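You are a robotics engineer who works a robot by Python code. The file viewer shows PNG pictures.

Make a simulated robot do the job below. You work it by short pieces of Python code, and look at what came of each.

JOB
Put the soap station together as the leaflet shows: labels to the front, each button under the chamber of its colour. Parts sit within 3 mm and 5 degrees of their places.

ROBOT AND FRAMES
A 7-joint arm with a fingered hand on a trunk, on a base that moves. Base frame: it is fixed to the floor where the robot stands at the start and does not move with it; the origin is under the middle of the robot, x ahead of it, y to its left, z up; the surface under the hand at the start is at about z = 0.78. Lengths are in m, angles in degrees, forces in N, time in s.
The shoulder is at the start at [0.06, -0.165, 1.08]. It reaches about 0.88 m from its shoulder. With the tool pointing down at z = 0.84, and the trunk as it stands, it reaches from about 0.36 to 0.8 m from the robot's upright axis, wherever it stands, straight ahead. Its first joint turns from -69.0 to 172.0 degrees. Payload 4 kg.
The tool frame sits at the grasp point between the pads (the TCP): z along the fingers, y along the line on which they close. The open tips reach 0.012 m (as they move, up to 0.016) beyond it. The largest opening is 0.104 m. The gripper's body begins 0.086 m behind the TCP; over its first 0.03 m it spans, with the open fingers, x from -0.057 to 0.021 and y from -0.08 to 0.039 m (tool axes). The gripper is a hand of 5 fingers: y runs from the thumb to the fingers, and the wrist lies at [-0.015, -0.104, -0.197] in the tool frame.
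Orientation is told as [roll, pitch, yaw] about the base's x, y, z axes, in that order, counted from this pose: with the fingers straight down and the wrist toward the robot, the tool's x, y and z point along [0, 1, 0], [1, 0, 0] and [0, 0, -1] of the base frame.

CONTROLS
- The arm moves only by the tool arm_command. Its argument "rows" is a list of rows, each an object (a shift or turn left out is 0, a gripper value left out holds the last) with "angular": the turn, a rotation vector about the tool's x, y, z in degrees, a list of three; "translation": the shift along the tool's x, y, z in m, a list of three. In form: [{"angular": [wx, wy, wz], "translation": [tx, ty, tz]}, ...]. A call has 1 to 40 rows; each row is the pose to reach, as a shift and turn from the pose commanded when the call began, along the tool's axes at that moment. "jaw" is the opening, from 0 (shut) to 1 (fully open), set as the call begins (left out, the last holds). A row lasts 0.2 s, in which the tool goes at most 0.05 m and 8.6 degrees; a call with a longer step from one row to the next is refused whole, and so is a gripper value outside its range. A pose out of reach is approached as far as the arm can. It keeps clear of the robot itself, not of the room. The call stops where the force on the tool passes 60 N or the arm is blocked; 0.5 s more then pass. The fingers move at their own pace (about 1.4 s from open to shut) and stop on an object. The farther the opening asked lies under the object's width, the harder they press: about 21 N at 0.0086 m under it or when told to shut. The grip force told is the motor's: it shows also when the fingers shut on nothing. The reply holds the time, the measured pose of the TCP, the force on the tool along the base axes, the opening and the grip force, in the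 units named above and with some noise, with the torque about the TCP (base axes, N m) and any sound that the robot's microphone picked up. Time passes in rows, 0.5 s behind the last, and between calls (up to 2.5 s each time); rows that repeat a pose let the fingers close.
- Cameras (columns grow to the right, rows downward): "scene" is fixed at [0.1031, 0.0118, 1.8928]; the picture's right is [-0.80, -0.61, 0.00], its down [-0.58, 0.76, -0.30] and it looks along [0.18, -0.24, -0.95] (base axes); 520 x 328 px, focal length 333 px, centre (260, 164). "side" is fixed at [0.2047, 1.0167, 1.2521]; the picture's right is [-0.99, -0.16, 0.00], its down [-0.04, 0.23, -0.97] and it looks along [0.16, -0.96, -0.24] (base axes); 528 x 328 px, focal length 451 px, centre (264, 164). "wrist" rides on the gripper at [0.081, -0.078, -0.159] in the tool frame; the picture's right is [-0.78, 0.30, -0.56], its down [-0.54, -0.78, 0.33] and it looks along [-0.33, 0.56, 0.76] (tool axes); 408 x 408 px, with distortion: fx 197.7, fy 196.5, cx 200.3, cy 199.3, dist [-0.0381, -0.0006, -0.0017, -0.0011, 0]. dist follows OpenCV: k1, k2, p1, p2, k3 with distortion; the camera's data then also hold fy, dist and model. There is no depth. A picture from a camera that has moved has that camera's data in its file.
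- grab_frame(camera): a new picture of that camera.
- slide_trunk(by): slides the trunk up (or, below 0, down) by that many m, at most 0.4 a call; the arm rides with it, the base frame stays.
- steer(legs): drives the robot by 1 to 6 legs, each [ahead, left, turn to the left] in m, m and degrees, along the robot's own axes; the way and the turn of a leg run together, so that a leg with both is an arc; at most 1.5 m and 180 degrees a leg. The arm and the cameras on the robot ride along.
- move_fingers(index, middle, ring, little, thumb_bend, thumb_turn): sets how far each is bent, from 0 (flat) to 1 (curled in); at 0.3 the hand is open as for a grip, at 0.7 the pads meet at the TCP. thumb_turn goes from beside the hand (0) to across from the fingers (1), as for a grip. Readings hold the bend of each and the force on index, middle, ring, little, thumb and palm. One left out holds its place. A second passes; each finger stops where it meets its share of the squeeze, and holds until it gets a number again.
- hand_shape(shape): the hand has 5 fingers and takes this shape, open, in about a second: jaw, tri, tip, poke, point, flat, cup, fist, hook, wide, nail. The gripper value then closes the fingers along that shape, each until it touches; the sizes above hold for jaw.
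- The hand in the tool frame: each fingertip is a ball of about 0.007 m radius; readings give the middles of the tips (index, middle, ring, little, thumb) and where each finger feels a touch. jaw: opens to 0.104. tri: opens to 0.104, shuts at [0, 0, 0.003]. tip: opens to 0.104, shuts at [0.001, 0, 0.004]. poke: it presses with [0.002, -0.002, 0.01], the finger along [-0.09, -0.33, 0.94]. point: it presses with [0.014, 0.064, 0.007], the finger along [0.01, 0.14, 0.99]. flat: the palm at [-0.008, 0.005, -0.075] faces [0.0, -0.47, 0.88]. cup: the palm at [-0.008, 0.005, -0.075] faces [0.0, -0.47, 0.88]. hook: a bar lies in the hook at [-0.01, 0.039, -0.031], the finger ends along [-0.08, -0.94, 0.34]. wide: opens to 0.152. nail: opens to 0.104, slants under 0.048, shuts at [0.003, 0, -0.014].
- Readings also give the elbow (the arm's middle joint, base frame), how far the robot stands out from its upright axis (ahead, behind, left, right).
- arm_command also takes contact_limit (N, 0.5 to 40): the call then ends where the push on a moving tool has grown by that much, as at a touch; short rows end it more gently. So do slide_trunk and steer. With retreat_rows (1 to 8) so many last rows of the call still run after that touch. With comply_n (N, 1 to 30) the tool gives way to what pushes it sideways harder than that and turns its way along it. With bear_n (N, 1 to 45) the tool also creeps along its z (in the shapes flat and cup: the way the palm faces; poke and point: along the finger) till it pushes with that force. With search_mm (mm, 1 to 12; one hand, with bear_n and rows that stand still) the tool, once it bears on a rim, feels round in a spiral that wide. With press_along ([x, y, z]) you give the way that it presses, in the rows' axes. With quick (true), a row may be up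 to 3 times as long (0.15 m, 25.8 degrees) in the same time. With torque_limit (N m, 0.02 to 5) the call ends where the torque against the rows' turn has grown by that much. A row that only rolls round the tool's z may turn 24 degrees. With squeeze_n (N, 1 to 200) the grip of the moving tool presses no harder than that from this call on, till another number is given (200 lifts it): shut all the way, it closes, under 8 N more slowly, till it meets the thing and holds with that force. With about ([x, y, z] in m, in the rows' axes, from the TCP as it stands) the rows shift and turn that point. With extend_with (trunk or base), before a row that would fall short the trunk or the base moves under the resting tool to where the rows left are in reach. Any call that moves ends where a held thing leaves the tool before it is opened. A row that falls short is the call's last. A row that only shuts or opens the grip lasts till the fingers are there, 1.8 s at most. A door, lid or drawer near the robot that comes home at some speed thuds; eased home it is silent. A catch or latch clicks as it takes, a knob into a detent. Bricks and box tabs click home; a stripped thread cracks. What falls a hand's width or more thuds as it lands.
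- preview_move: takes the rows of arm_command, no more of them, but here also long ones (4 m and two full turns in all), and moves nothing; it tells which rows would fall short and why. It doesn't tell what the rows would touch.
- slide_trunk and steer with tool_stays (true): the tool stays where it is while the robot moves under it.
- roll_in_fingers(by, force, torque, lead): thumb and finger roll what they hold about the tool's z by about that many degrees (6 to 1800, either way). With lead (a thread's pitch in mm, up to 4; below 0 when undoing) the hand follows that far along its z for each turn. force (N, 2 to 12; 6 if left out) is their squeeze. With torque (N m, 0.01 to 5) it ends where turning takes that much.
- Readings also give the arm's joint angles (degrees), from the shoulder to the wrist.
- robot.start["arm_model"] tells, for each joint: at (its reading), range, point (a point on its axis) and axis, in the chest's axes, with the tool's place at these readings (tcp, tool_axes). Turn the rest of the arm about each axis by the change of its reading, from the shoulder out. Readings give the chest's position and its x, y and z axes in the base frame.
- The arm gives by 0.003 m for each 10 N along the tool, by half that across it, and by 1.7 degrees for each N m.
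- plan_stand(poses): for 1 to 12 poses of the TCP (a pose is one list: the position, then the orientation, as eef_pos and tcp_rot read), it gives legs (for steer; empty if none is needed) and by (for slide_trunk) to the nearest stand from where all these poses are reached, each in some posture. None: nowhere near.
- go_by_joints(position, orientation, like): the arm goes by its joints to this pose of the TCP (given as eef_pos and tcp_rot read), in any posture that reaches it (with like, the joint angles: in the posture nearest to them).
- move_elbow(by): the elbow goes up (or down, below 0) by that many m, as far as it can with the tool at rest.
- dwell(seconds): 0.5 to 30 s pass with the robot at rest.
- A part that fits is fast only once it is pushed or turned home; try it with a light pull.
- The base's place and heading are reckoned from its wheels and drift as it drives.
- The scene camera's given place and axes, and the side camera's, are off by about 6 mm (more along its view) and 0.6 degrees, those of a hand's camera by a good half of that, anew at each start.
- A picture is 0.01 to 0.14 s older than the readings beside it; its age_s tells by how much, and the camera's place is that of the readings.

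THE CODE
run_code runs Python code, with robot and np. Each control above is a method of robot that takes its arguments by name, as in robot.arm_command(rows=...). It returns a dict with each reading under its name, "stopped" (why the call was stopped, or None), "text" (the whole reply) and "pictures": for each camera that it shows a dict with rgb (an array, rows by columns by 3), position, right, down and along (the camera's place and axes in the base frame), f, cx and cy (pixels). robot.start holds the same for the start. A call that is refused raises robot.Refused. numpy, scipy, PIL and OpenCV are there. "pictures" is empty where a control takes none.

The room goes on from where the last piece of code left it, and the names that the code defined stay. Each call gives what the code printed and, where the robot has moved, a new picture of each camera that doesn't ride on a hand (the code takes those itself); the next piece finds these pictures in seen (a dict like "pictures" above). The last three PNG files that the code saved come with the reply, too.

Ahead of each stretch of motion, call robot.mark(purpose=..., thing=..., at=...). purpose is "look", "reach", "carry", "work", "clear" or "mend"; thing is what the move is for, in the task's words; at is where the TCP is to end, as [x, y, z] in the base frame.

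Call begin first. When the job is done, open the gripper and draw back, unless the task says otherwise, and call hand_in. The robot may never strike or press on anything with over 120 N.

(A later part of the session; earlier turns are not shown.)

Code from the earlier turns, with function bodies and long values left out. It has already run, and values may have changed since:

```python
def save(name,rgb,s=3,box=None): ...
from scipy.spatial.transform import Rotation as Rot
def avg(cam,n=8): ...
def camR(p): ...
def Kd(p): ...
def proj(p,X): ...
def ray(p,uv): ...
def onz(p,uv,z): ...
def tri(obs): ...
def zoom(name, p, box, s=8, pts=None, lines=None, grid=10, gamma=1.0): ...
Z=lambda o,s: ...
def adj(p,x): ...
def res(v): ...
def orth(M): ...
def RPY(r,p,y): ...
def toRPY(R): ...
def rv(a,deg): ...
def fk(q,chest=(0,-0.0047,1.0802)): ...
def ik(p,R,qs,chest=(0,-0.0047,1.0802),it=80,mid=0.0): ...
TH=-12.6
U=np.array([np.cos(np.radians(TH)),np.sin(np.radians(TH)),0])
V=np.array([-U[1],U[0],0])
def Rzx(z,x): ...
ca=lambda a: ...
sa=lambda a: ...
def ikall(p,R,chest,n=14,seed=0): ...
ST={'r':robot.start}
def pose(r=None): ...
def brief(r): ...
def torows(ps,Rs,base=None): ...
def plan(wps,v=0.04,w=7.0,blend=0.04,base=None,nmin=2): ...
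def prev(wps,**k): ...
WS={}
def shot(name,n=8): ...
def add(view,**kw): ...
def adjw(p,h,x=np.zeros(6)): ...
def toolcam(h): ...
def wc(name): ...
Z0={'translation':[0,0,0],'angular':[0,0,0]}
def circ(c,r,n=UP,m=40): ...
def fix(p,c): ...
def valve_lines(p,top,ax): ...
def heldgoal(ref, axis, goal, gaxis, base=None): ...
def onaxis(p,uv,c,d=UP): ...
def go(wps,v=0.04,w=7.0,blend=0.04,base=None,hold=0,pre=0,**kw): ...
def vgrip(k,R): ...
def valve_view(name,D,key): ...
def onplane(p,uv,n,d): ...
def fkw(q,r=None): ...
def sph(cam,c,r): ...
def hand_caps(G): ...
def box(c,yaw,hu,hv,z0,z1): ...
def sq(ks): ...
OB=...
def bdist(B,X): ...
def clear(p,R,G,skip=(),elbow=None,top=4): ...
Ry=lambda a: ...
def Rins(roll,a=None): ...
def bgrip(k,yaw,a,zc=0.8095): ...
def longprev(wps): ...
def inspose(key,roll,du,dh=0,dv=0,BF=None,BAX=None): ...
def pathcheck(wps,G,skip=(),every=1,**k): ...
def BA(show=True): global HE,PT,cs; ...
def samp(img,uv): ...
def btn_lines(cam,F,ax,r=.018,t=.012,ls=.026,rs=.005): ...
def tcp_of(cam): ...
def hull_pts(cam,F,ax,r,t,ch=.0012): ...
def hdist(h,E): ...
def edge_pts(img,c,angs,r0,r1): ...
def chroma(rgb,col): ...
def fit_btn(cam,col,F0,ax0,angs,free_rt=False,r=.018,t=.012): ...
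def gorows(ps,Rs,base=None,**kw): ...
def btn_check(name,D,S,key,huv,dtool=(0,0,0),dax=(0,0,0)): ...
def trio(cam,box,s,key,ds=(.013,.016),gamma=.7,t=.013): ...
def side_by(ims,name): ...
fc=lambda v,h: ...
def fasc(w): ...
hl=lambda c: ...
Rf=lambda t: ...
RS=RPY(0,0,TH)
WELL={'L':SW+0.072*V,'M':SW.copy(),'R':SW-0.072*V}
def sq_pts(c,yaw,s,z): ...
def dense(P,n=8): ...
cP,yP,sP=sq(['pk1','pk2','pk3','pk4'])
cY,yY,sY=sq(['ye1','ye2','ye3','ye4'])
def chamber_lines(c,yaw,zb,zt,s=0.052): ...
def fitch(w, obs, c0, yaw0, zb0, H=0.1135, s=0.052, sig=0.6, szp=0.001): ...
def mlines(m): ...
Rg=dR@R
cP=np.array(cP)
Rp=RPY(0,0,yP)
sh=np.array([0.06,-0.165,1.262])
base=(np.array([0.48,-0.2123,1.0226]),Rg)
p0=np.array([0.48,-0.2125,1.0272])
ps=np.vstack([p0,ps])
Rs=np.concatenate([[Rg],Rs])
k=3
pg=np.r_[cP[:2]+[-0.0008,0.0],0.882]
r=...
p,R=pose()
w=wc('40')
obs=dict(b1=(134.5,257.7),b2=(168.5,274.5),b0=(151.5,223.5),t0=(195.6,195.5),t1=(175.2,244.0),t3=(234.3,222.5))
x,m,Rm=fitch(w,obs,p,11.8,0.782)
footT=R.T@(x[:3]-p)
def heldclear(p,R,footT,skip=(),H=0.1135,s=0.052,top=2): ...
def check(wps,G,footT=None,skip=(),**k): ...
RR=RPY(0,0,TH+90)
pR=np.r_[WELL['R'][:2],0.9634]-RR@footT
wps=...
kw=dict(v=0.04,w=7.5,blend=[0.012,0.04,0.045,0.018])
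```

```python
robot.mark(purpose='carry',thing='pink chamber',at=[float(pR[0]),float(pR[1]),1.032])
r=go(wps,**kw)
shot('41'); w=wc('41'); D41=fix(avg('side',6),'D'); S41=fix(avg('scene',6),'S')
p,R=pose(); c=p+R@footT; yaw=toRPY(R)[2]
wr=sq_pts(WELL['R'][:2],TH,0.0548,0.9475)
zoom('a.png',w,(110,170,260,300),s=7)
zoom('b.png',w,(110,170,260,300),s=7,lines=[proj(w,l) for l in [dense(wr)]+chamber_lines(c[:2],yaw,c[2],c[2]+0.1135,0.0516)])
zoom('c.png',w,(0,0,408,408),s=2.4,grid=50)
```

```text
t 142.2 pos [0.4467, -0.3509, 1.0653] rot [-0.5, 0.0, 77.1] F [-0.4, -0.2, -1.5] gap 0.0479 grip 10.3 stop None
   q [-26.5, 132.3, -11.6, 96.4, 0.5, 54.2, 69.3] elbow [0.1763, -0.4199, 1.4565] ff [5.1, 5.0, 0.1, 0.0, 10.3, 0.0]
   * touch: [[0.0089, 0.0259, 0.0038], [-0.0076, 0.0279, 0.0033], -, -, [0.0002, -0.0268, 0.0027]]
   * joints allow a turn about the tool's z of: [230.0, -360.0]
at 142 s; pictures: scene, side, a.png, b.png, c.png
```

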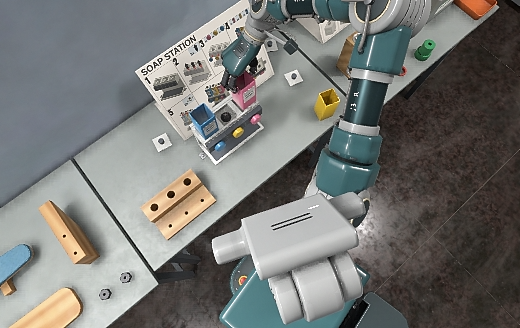

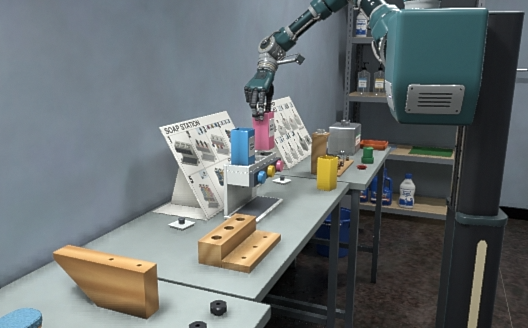

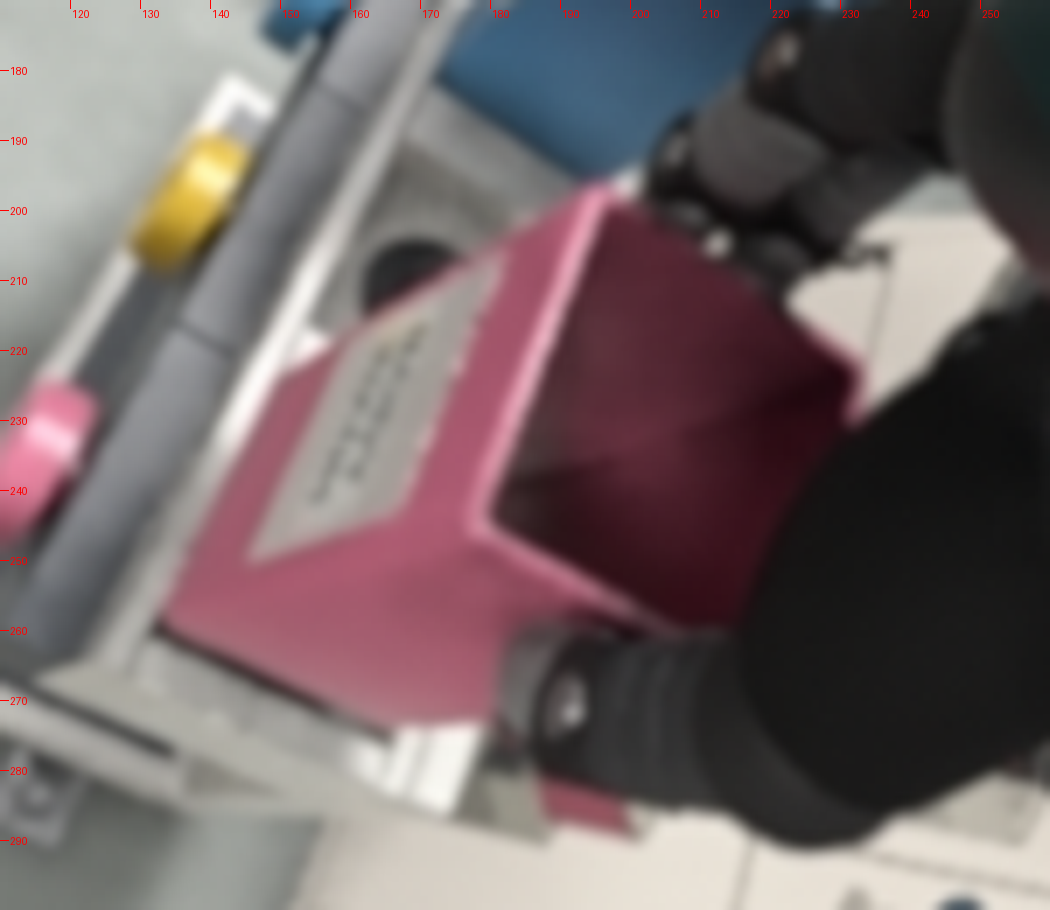

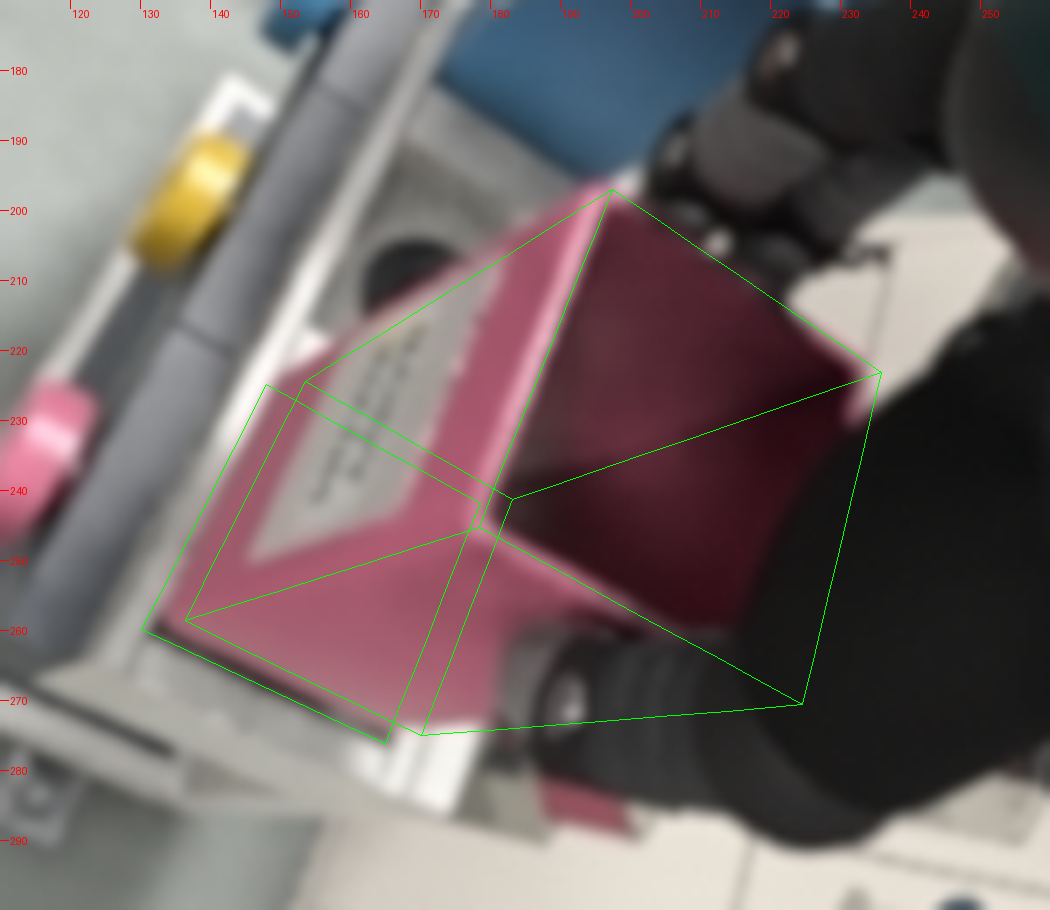

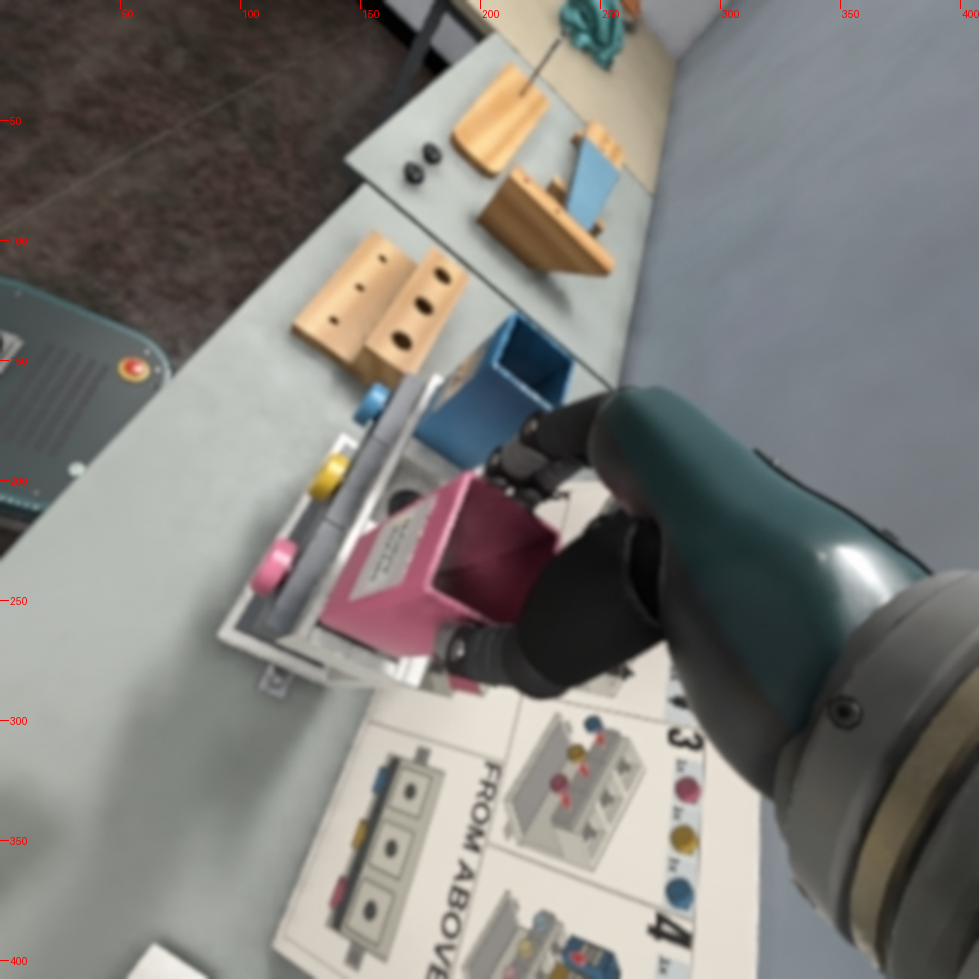

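```python
pt,Rt=tcp_of(WS['41']); print(np.round(pt,4),toRPY(Rt)); pt0,Rt0=tcp_of(WS['40']); print(np.round(pt0,4),toRPY(Rt0))
side_by([zoom(None,w,(118,210,180,290),s=11,gamma=1.0),zoom(None,w,(118,210,180,290),s=11,lines=[proj(w,dense(wr))])],'c.png')
obs=dict(b1=(132.6,258.3),b2=(166.3,274.6),b0=(149.7,224.0),t0=(195.3,195.8),t1=(175.7,245.0),t3=(233.7,222.5))
x,m,Rm=fitch(w,obs,p,77.1,pt[2]-0.1012)
d=x[:3]-WELL['R']; print('u,v offset',d@U,d@V)
for nm,cam in (('a.png',D41),('b.png',S41)):
    c=np.ravel(proj(cam,x[:3]+[0,0,0.04])); bx=(int(c[0]-30),int(c[1]-35),int(c[0]+30),int(c[1]+35))
    side_by([zoom(None,cam,bx,s=11),zoom(None,cam,bx,s=11,lines=[proj(cam,l) for l in mlines(m)+[dense(wr)]])],nm)
```

```text
[ 0.4476 -0.3484  1.066 ] [-0.9699 -0.0459 77.273 ]
[ 0.3427 -0.2353  0.8828] [-0.6443 -0.0422 11.9599]
fit [ 0.4421 -0.3525  0.9649 -0.1189  1.2083 77.4405  0.0515] res [-0.4  0.1  0.5  0.3  0.3 -0.6 -0.3  0.3  0.2 -0.2 -0.2  0.1  0.1 -0.1  0.8 -0.5]
u,v offset -0.003981422755459833 -0.0023521298185767404
at 142 s; pictures: c.png, a.png, b.png
```

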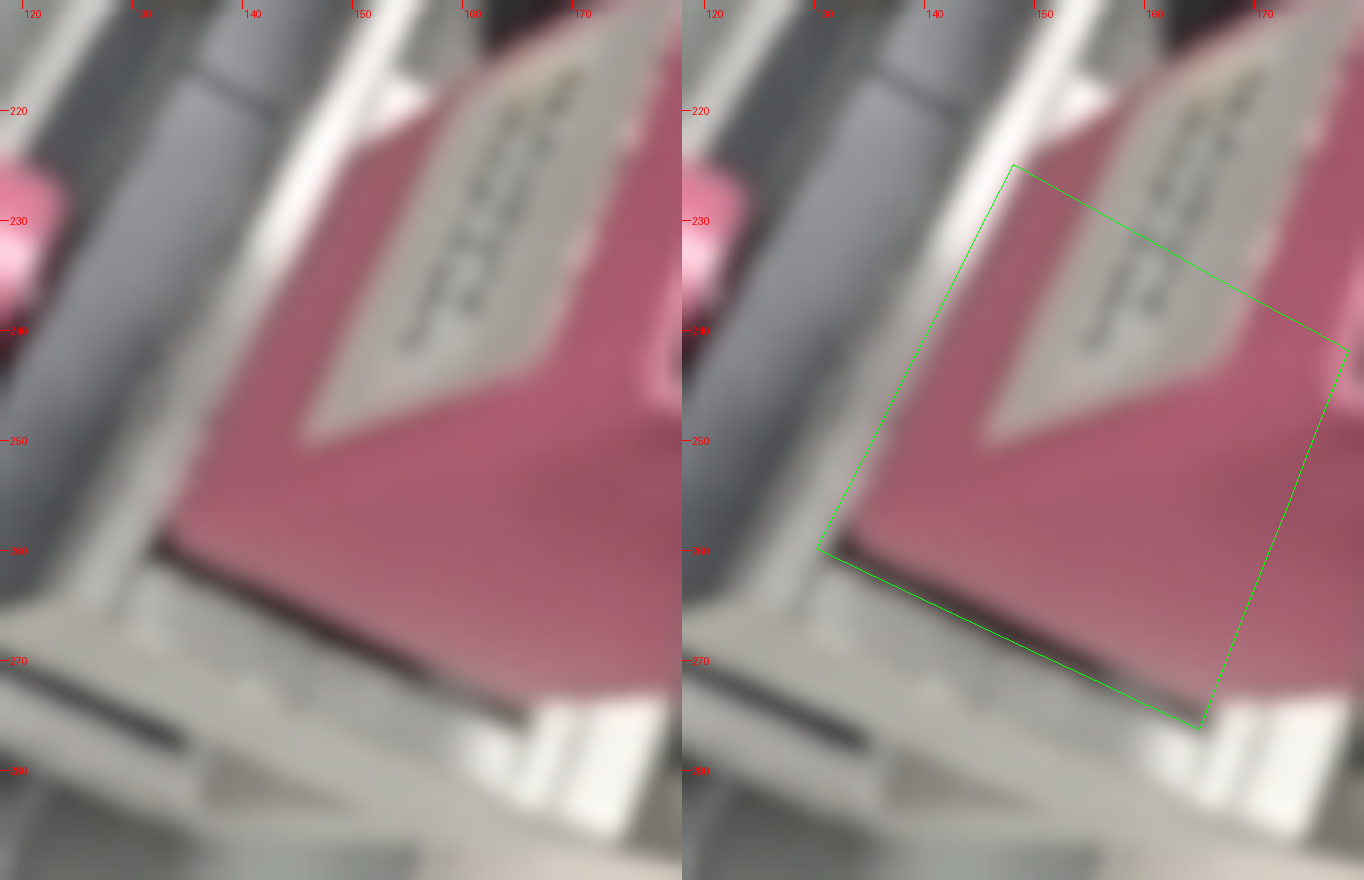

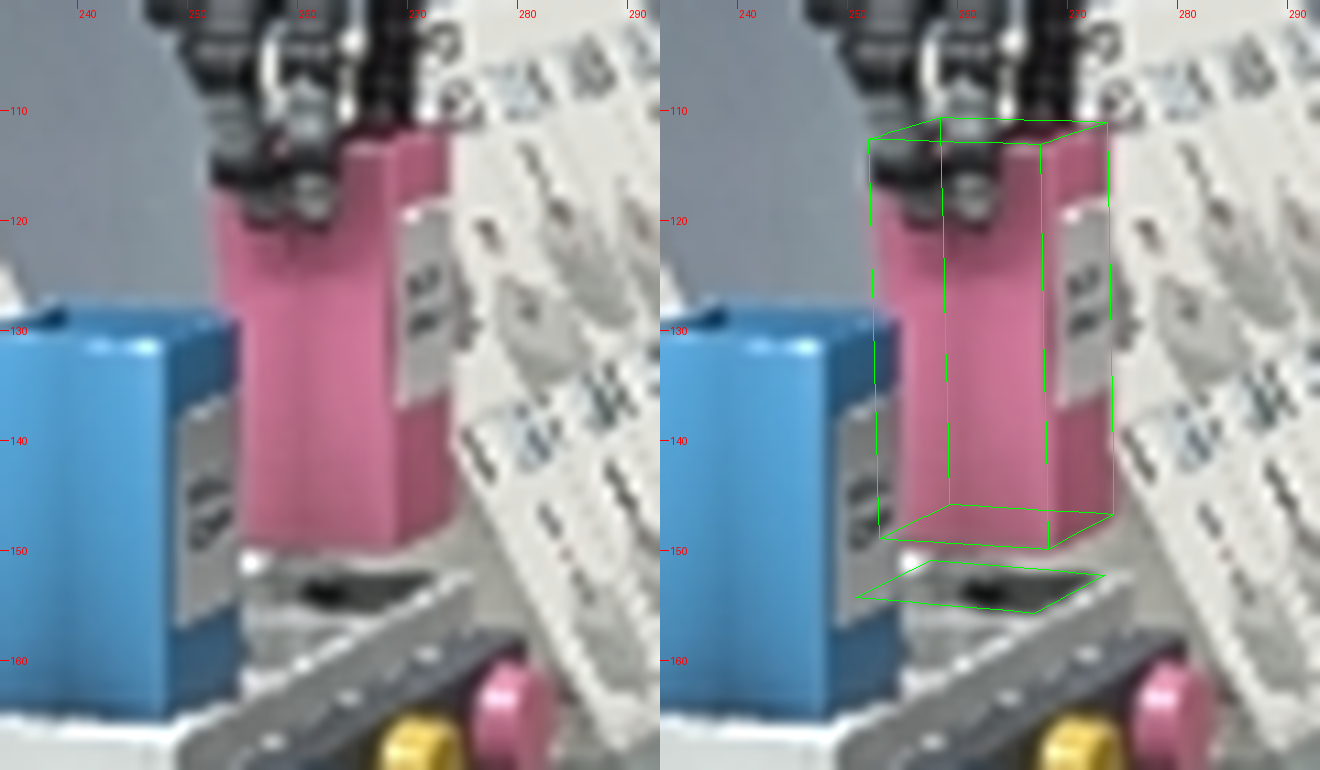

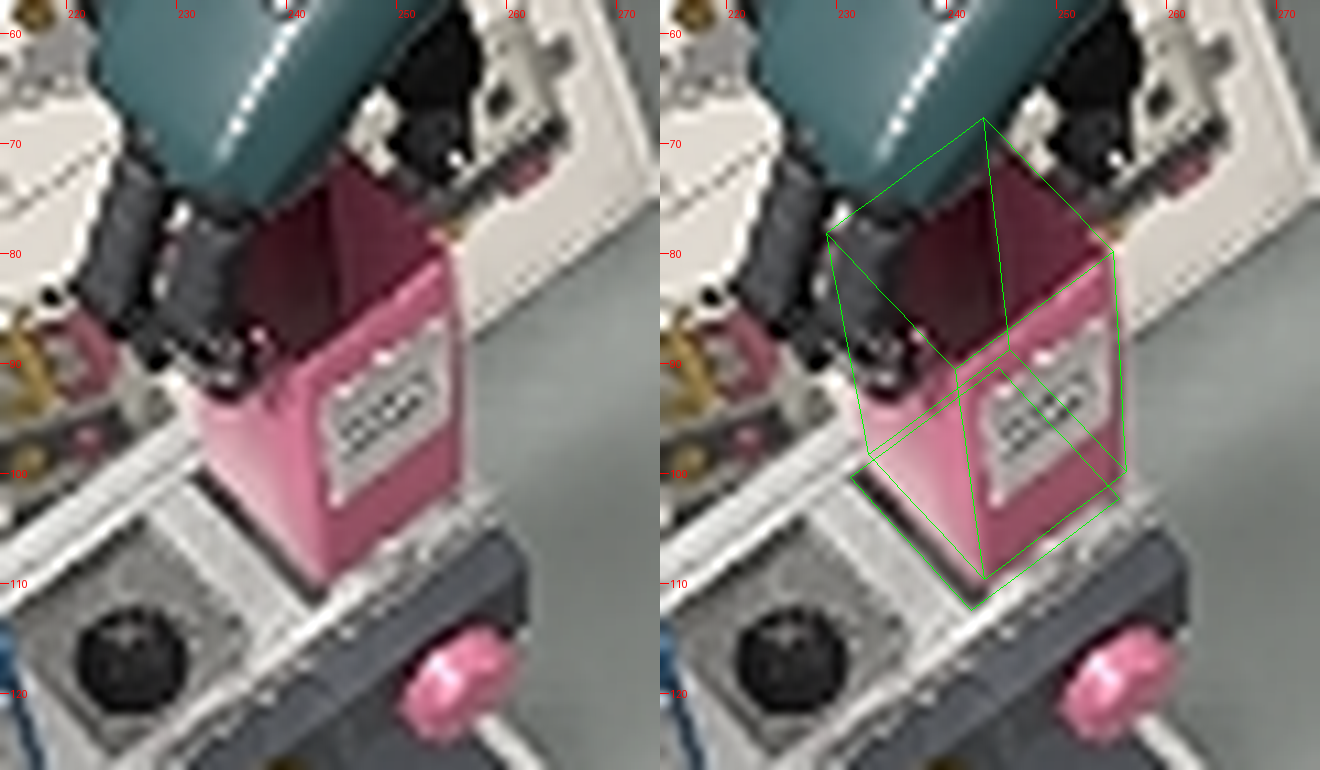

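```python
p,R=pose(); foot=x[:3].copy()
dR=Rot.from_rotvec(np.radians([0.1,-1.1,0])).as_matrix()
gfoot=foot+0.0044*U+0.0023*V
pg=gfoot+dR@(p-foot); Rg=dR@R
print(pg,toRPY(Rg))
r=go([(pg+[0,0,-0.007],Rg),(pg+[0,0,-0.039],Rg)],v=0.004,w=1.0,blend=0.003,contact_limit=9)
shot('42'); D42=fix(avg('side',6),'D'); S42=fix(avg('scene',6),'S')
w=wc('42')
zoom('a.png',w,(110,170,260,300),s=7)
L=chamber_lines(WELL['R'][:2],TH,0.9475,1.045,0.0515)+chamber_lines(WELL['L'][:2],TH,0.9475,1.045,0.0515)
bx=(220,105,290,175)
side_by([zoom(None,D42,bx,s=9),zoom(None,D42,bx,s=9,lines=[proj(D42,l) for l in L])],'b.png')
```

```text
[ 0.4496 -0.3498  1.0654] [-1.5499 -0.343  77.1031]
t 145.2 pos [0.4485, -0.3484, 1.0328] rot [-1.3, -0.2, 77.5] F [-1.0, -0.3, 2.2] gap 0.0479 grip 10.6 stop stopped in row 12: the force on the tool changed by as much as was asked; the commanded pose now lies on the row's line, as far along as the tool got
   q [-31.4, 130.0, -9.1, 95.9, 0.0, 50.6, 66.9] elbow [0.1904, -0.4265, 1.4376] ff [5.2, 4.9, 0.0, 0.0, 10.6, 0.0]
   * touch: [[0.0081, 0.0265, 0.0033], [-0.0081, 0.0256, 0.0042], -, -, [0.0009, -0.0283, 0.0028]]
   * joints allow a turn about the tool's z of: [230.0, -360.0]
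at 145 s; pictures: scene, side, a.png, b.png
```

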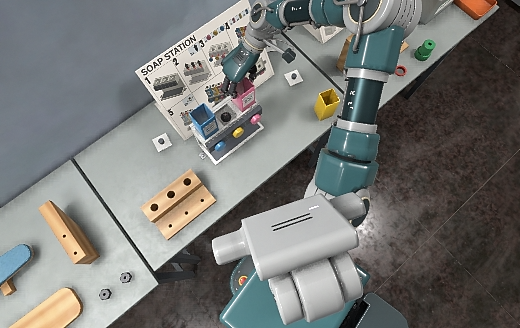

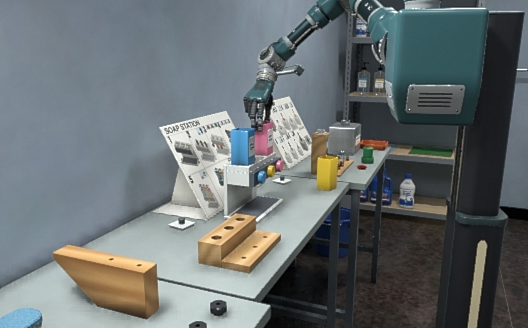

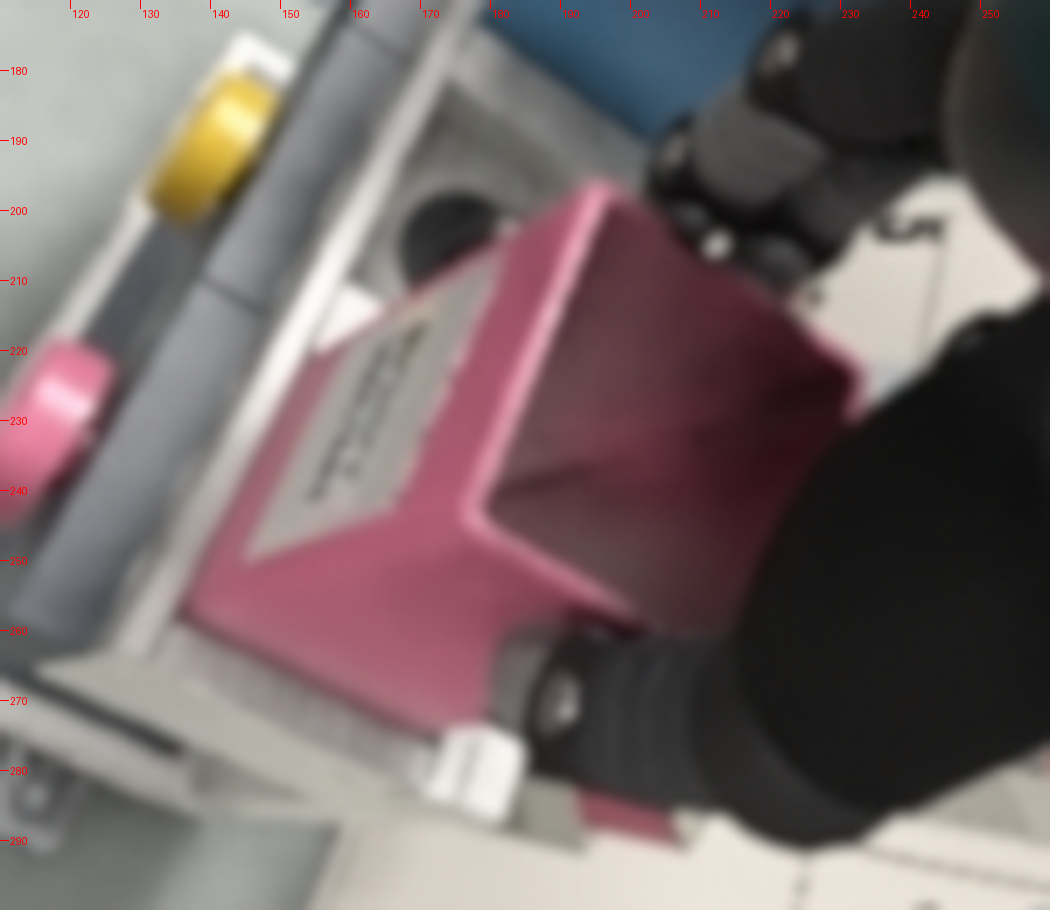

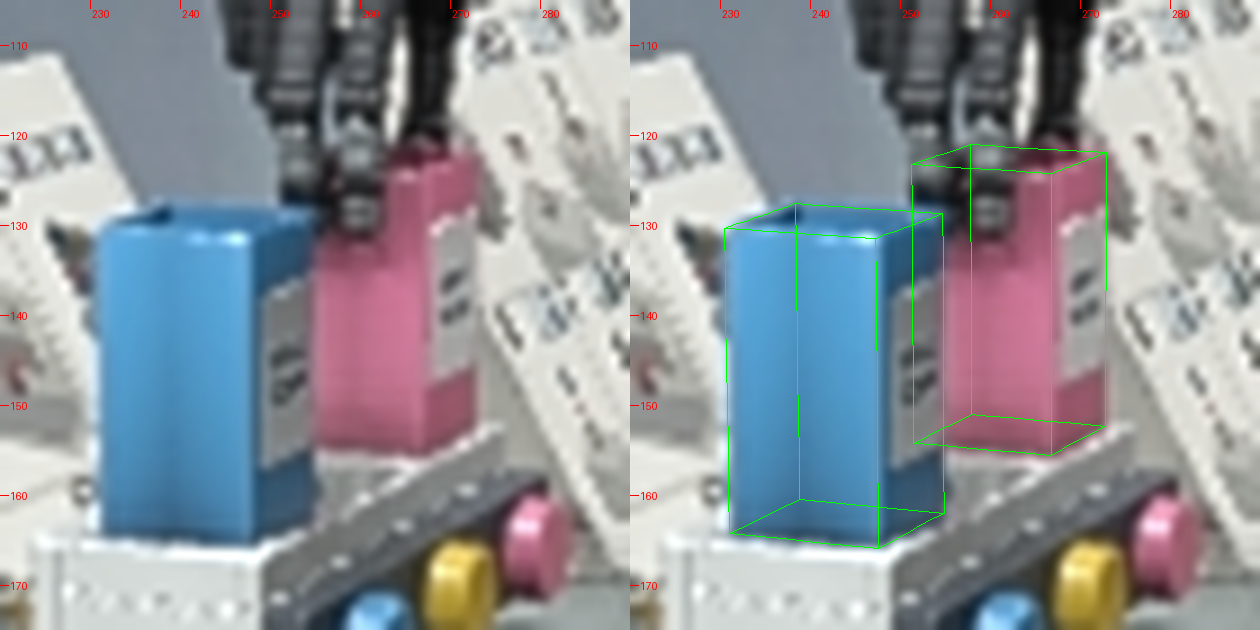

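```python
ims=[]
for z in (None,0.931,0.926):
    L=[] if z is None else [proj(w,dense(sq_pts(WELL['M'][:2],TH,0.0548,zz))) for zz in (0.9475,z)]
    ims.append(zoom(None,w,(155,170,205,222),s=9,lines=L,gamma=0.8))
side_by(ims,'a.png')
ims=[]
for z in (None,0.931,0.926):
    L=[] if z is None else [proj(S41,dense(sq_pts(WELL['M'][:2],TH,0.0548,zz))) for zz in (0.9475,z)]
    ims.append(zoom(None,S41,(210,98,242,130),s=14,lines=L,gamma=1.0))
side_by(ims,'b.png')
zoom('c.png',w,(100,270,340,408),s=5,grid=50)
```

```text
at 145 s; pictures: a.png, b.png, c.png
```

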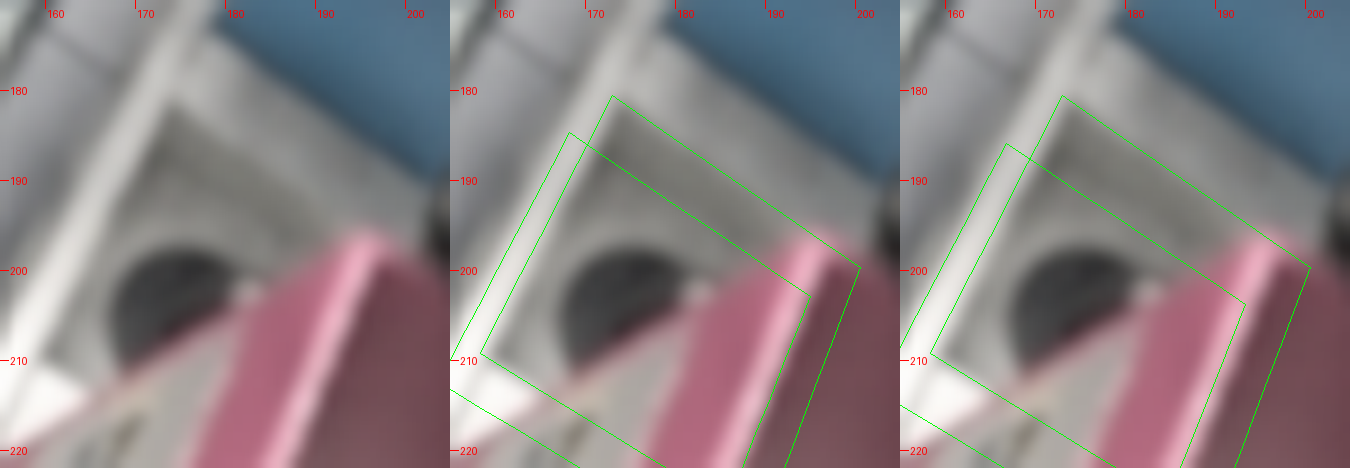

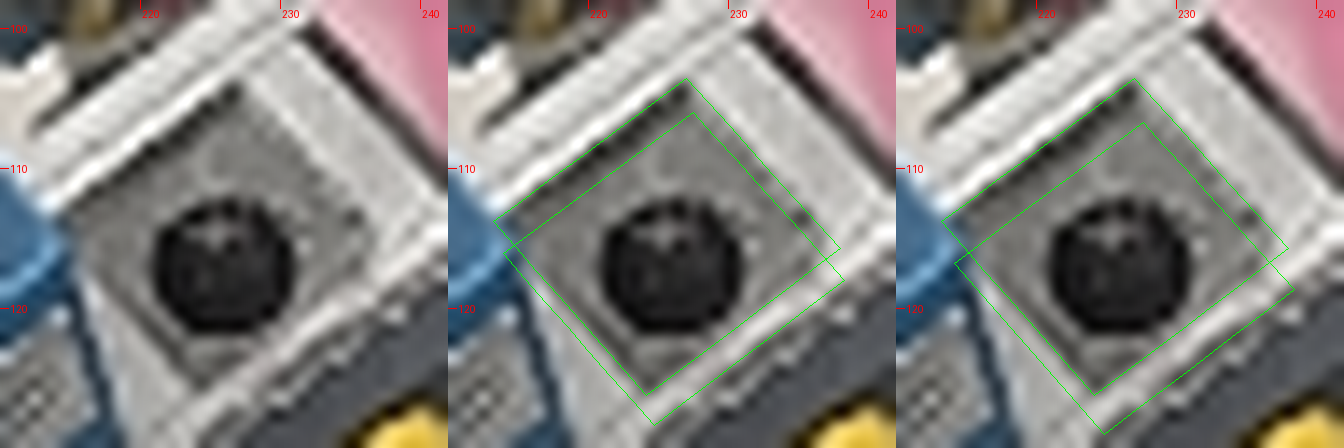

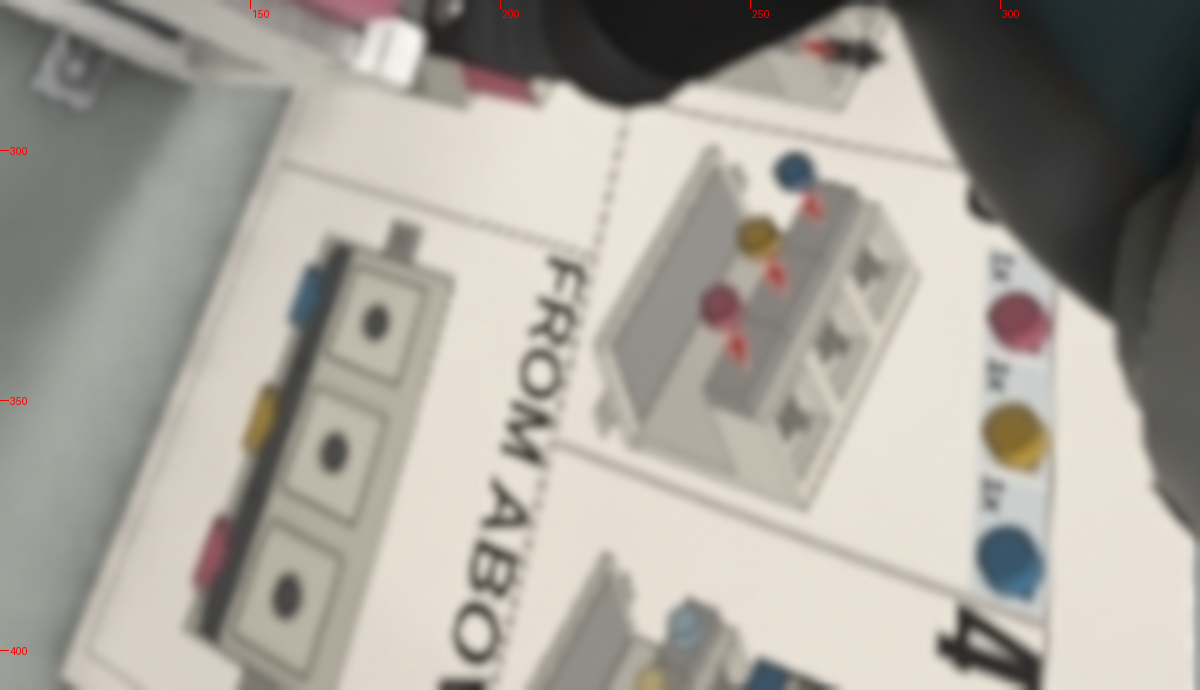

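```python
OB['pink']=box(WELL['R'],TH,0.026,0.026,0.93,1.0455)
p,R=pose(); cY=np.array(cY); print(cY,yY)
wps=[(np.r_[p[:2],1.078],R),([0.37,-0.43,1.07],RPY(0,0,76)),(np.r_[cY[:2],0.965],RPY(0,0,74))]
kw=dict(v=0.045,w=7,blend=[0.010,0.05])
check(wps,0.071,None,**kw)
```

```text
[ 0.2463 -0.5578  0.8951] -29.86609959064811
0 [ 0.448 -0.348  1.049] 78 [-29. 128.  -8.  95.  -3.  52.  70.] 0.0 0.473 [(6.3, 'th1', 'pink')] 
1 [ 0.443 -0.354  1.077] 77 [-24. 127.  -9.  96.  -7.  56.  75.] 0.0 0.472 [(24.2, 'idx1', 'pink')] 
2 [ 0.416 -0.383  1.075] 77 [-16. 123. -15.  96. -12.  59.  75.] 0.0 0.47 [(18.5, 'mid1', 'pink')] 
3 [ 0.388 -0.411  1.07 ] 76 [ -8. 120. -23.  96. -16.  62.  74.] 0.0 0.472 [(15.8, 'mid1', 'pink')] 
4 [ 0.361 -0.439  1.059] 76 [ -1. 118. -32.  95. -18.  64.  72.] 0.0 0.476 [(35.6, 'mid2', 'pink')] 
5 [ 0.336 -0.465  1.041] 75 [  4. 116. -40.  93. -19.  65.  67.] 0.0 0.483 [(63.1, 'mid2', 'pink')] 
6 [ 0.312 -0.49   1.021] 75 [  7. 114. -47.  90. -19.  66.  62.] 0.0 0.493 [(95.8, 'mid3', 'pink')] 
7 [ 0.288 -0.515  1.   ] 75 [ 10. 113. -54.  87. -18.  67.  57.] 0.0 0.506 [(90.6, 'th1', 'yel')] 
8 [ 0.267 -0.536  0.983] 74 [ 11. 111. -59.  83. -17.  68.  52.] 0.0 0.519 [(73.1, 'th1', 'yel')] 
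9 [ 0.253 -0.551  0.971] 74 [ 11. 110. -62.  80. -16.  69.  49.] 0.0 0.529 [(61.6, 'th1', 'yel')] 
10 [ 0.246 -0.558  0.965] 74 [ 12. 110. -64.  79. -16.  70.  47.] 0.0 0.534 [(56.5, 'idx1', 'yel')] 
every row is in reach
fingertips at the last pose, as now bent (base frame): [[0.245, -0.526, 0.96], [0.262, -0.531, 0.96], [0.268, -0.569, 1.029], [0.28, -0.573, 1.035], [0.235, -0.59, 0.961]]
at 145 s; pictures: scene, side
```

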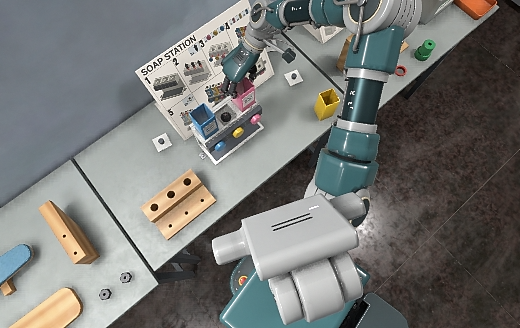

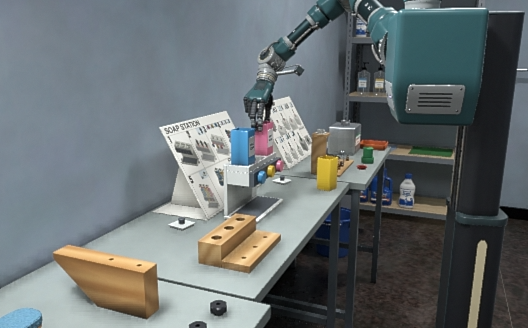

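```python
robot.mark(purpose='clear',thing='pink chamber',at=[float(p[0]),float(p[1]),1.076])
ps,Rs=plan([(np.r_[p[:2],1.079],R),([0.37,-0.43,1.074],RPY(0,0,76)),(np.r_[cY[:2],0.965],RPY(0,0,74))],**kw)
ps=np.vstack([p,ps]); Rs=np.concatenate([[R],Rs]); k=3
r=brief(robot.arm_command(rows=torows(ps[:k],Rs[:k]),jaw=0.68)); ST['cmd']=(ps[k-1],Rs[k-1])
if not r['stopped']:
    robot.mark(purpose='reach',thing='yellow chamber',at=[float(cY[0]),float(cY[1]),0.882])
    r=go([([0.37,-0.43,1.074],RPY(0,0,76)),(np.r_[cY[:2],0.965],RPY(0,0,74))],v=0.045,w=7,blend=0.05,base=ST['cmd'])
    shot('43'); w=wc('43')
    L=chamber_lines(cY[:2],yY,0.782,0.8955,0.052)
    zoom('a.png',w,(90,170,230,310),s=7,lines=[proj(w,l) for l in L])
    zoom('b.png',w,(0,0,408,408),s=2.4,grid=50)
```

```text
t 147.1 pos [0.4429, -0.3556, 1.0768] rot [-1.4, -0.3, 77.2] F [0.0, 0.0, 0.6] gap 0.0713 grip 0.0 stop None
   q [-23.8, 132.1, -12.7, 96.6, 0.0, 55.3, 69.3] elbow [0.1691, -0.4185, 1.4613] ff [0.1, 0.0, 0.0, 0.1, 0.1, 0.1]
   * joints allow a turn about the tool's z of: [230.0, -290.0]
t 149.5 pos [0.2459, -0.5586, 0.9638] rot [-0.2, -0.3, 73.8] F [0.3, 0.0, 0.4] gap 0.0713 grip 0.0 stop None
   q [-1.5, 113.4, -58.8, 80.2, -5.8, 68.0, 40.9] elbow [0.0727, -0.4806, 1.3834] ff [0.1, 0.0, 0.0, 0.1, 0.0, 0.0]
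   * joints allow a turn about the tool's z of: [240.0, -360.0]
at 149 s; pictures: scene, side, a.png, b.png
```

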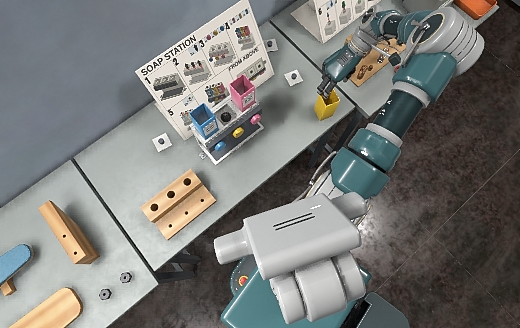

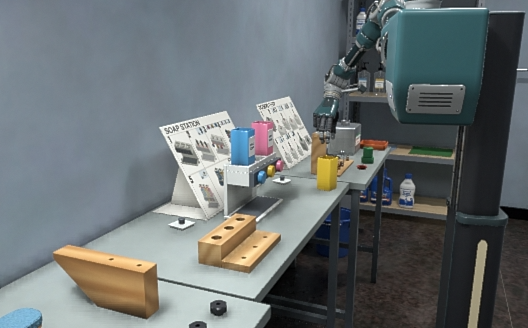

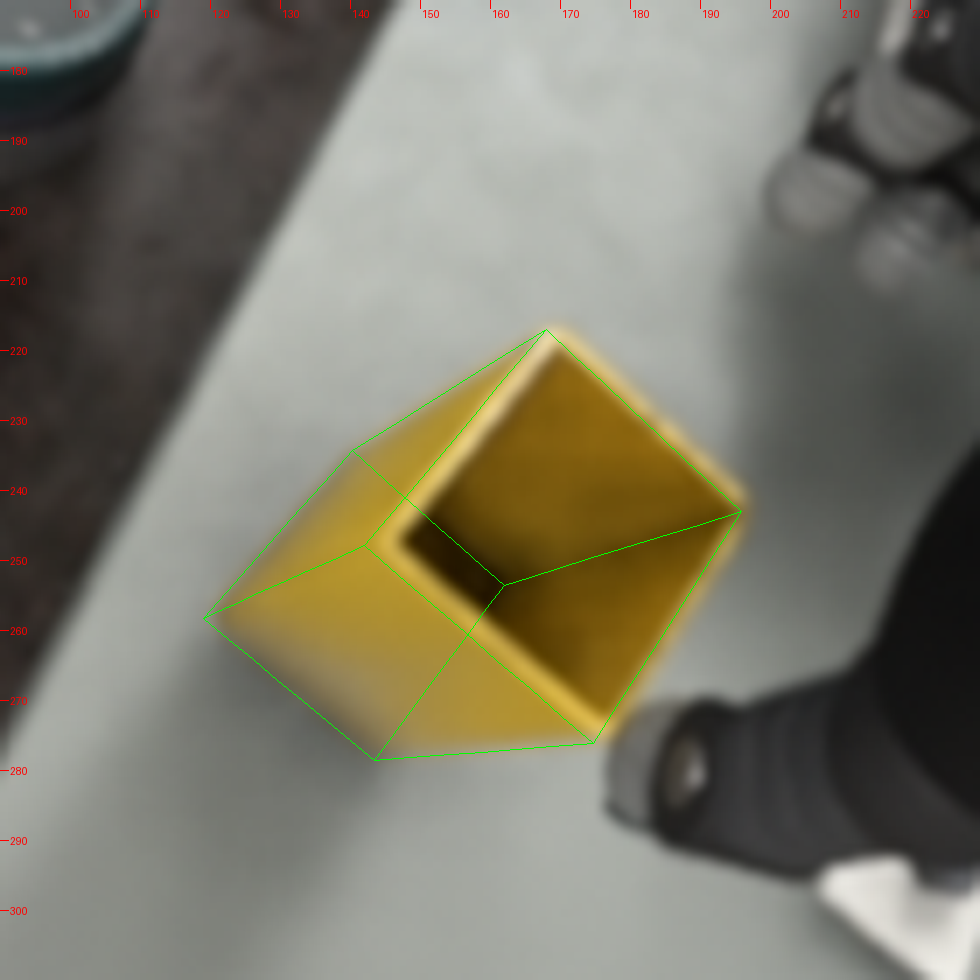

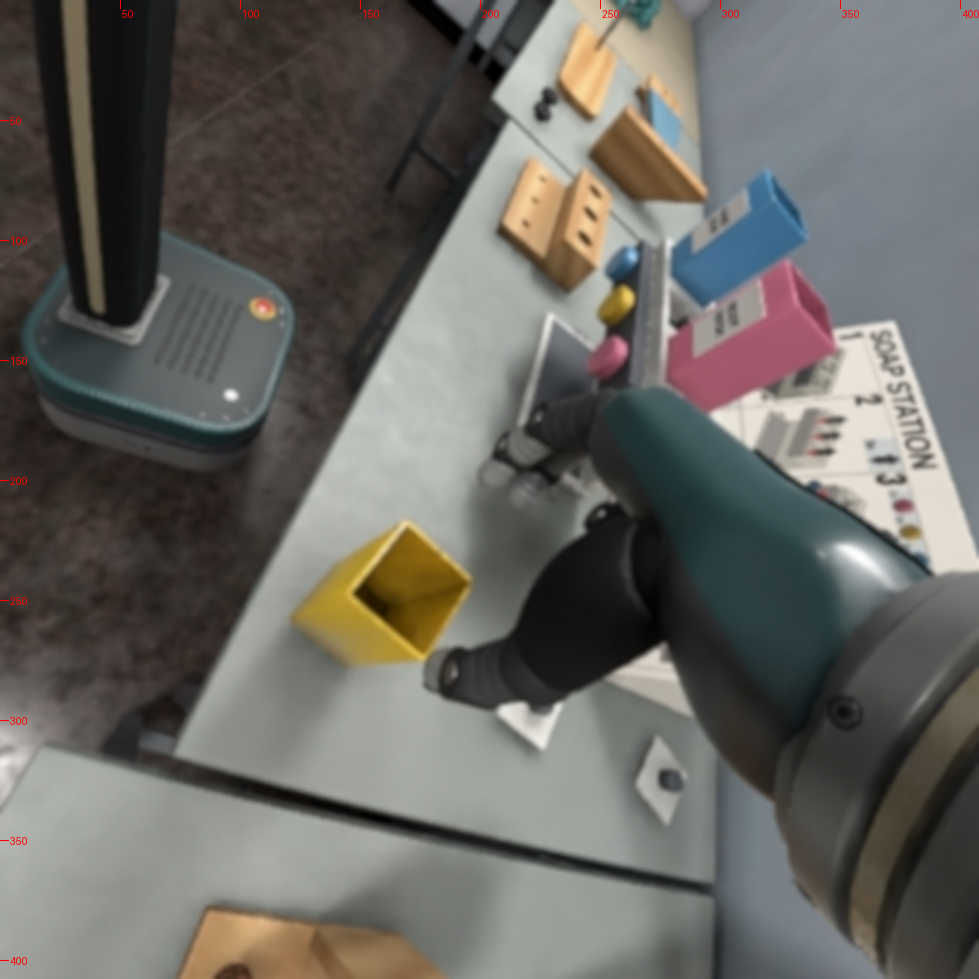

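```python
obs=dict(t0=(196.7,241.5),t1=(168.6,216.2),t2=(143.5,247.3),t3=(176.3,276.0),b2=(119.7,258.3))
# corner order for yaw yY: t0=(+u,+v) ...
for i,q in enumerate(sq_pts(cY[:2],yY,0.052,0.8955)[:4]): print(i,np.round(proj(w,q),1))
x,m,Rm=fitch(w,obs,cY,yY,0.782)
Ry_=RPY(0,0,yY+180)
wps=[(np.r_[cY[:2],0.926],Ry_)]
check(wps,0.071,None,v=0.04,w=8)
longprev([(np.r_[cY[:2],0.926],RPY(0,0,110)),(np.r_[cY[:2],0.882],Ry_),([0.3,-0.48,1.0],RPY(0,0,100)),([0.36,-0.38,1.09],RPY(0,0,40)),([0.4,-0.29,1.17],RS),([0.4622,-0.2808,1.165],RS),([0.4622,-0.2808,1.03],RS)]);
```

```text
0 [[195.9 243.1]]
1 [[168. 217.]]
2 [[142.1 248. ]]
3 [[174.8 276.2]]
fit [  0.2473  -0.5569   0.7821  -0.2156   0.1418 -28.9736   0.0524] res [ 0.2  0.8  0.1 -0.1 -0.4  0.5  0.1 -1.  -0.1 -0.1  0.1 -0.1  0.1  0.4]
0 [ 0.246 -0.559  0.962] 77 [ -1. 111. -57.  78.  -9.  70.  41.] 0.0 0.537 [(53.7, 'idx1', 'yel')] 
1 [ 0.246 -0.558  0.959] 83 [ -1. 110. -55.  77. -15.  73.  39.] 0.0 0.542 [(50.4, 'idx1', 'yel')] 
2 [ 0.246 -0.558  0.955] 91 [ -2. 108. -51.  75. -21.  77.  37.] 0.0 0.546 [(46.3, 'idx1', 'yel')] 
3 [ 0.246 -0.558  0.952] 98 [ -2. 106. -47.  74. -27.  80.  34.] 0.0 0.549 [(42.5, 'th1', 'yel')] 
4 [ 0.246 -0.558  0.948] 106 [ -3. 104. -43.  74. -34.  83.  32.] 0.0 0.551 [(38.4, 'th1', 'yel')] 
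5 [ 0.246 -0.558  0.944] 114 [ -4. 102. -39.  74. -40.  86.  29.] 0.0 0.551 [(34.9, 'mid1', 'yel')] 
6 [ 0.246 -0.558  0.94 ] 122 [ -5. 100. -35.  74. -47.  88.  26.] 0.0 0.55 [(31.3, 'mid1', 'yel')] 
7 [ 0.246 -0.558  0.936] 129 [ -6.  98. -32.  75. -53.  91.  23.] 0.0 0.547 [(28.3, 'mid1', 'yel')] 
8 [ 0.246 -0.558  0.933] 137 [ -6.  97. -29.  76. -59.  93.  19.] 0.0 0.543 [(25.6, 'mid1', 'yel')] 
9 [ 0.246 -0.558  0.929] 144 [ -6.  96. -27.  78. -64.  94.  16.] 0.0 0.538 [(23.4, 'mid1', 'yel')] 
10 [ 0.246 -0.558  0.927] 148 [ -7.  95. -26.  79. -67.  95.  14.] 0.0 0.535 [(21.7, 'th1', 'yel')] 
11 [ 0.246 -0.558  0.926] 150 [ -7.  95. -26.  79. -69.  96.  13.] 0.0 0.533 [(20.8, 'th1', 'yel')] 
every row is in reach
fingertips at the last pose, as now bent (base frame): [[0.205, -0.544, 0.923], [0.213, -0.53, 0.922], [0.264, -0.539, 0.981], [0.271, -0.53, 0.988], [0.284, -0.579, 0.923]]
would fall short: row 5, 6, 7 (row 5: joint 2, 7 at its end (1 is at the shoulder); short by 0.047 m and 19.0 degrees; another posture of the arm reaches the last pose; with extend_with the robot looks for a place from which the rows are in reach)
fingertips at the last pose, as now bent (base frame): [[0.504, -0.28, 1.025], [0.501, -0.297, 1.025], [0.449, -0.303, 1.084], [0.446, -0.313, 1.091], [0.419, -0.27, 1.026]]
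at 149 s; pictures: scene, side
```

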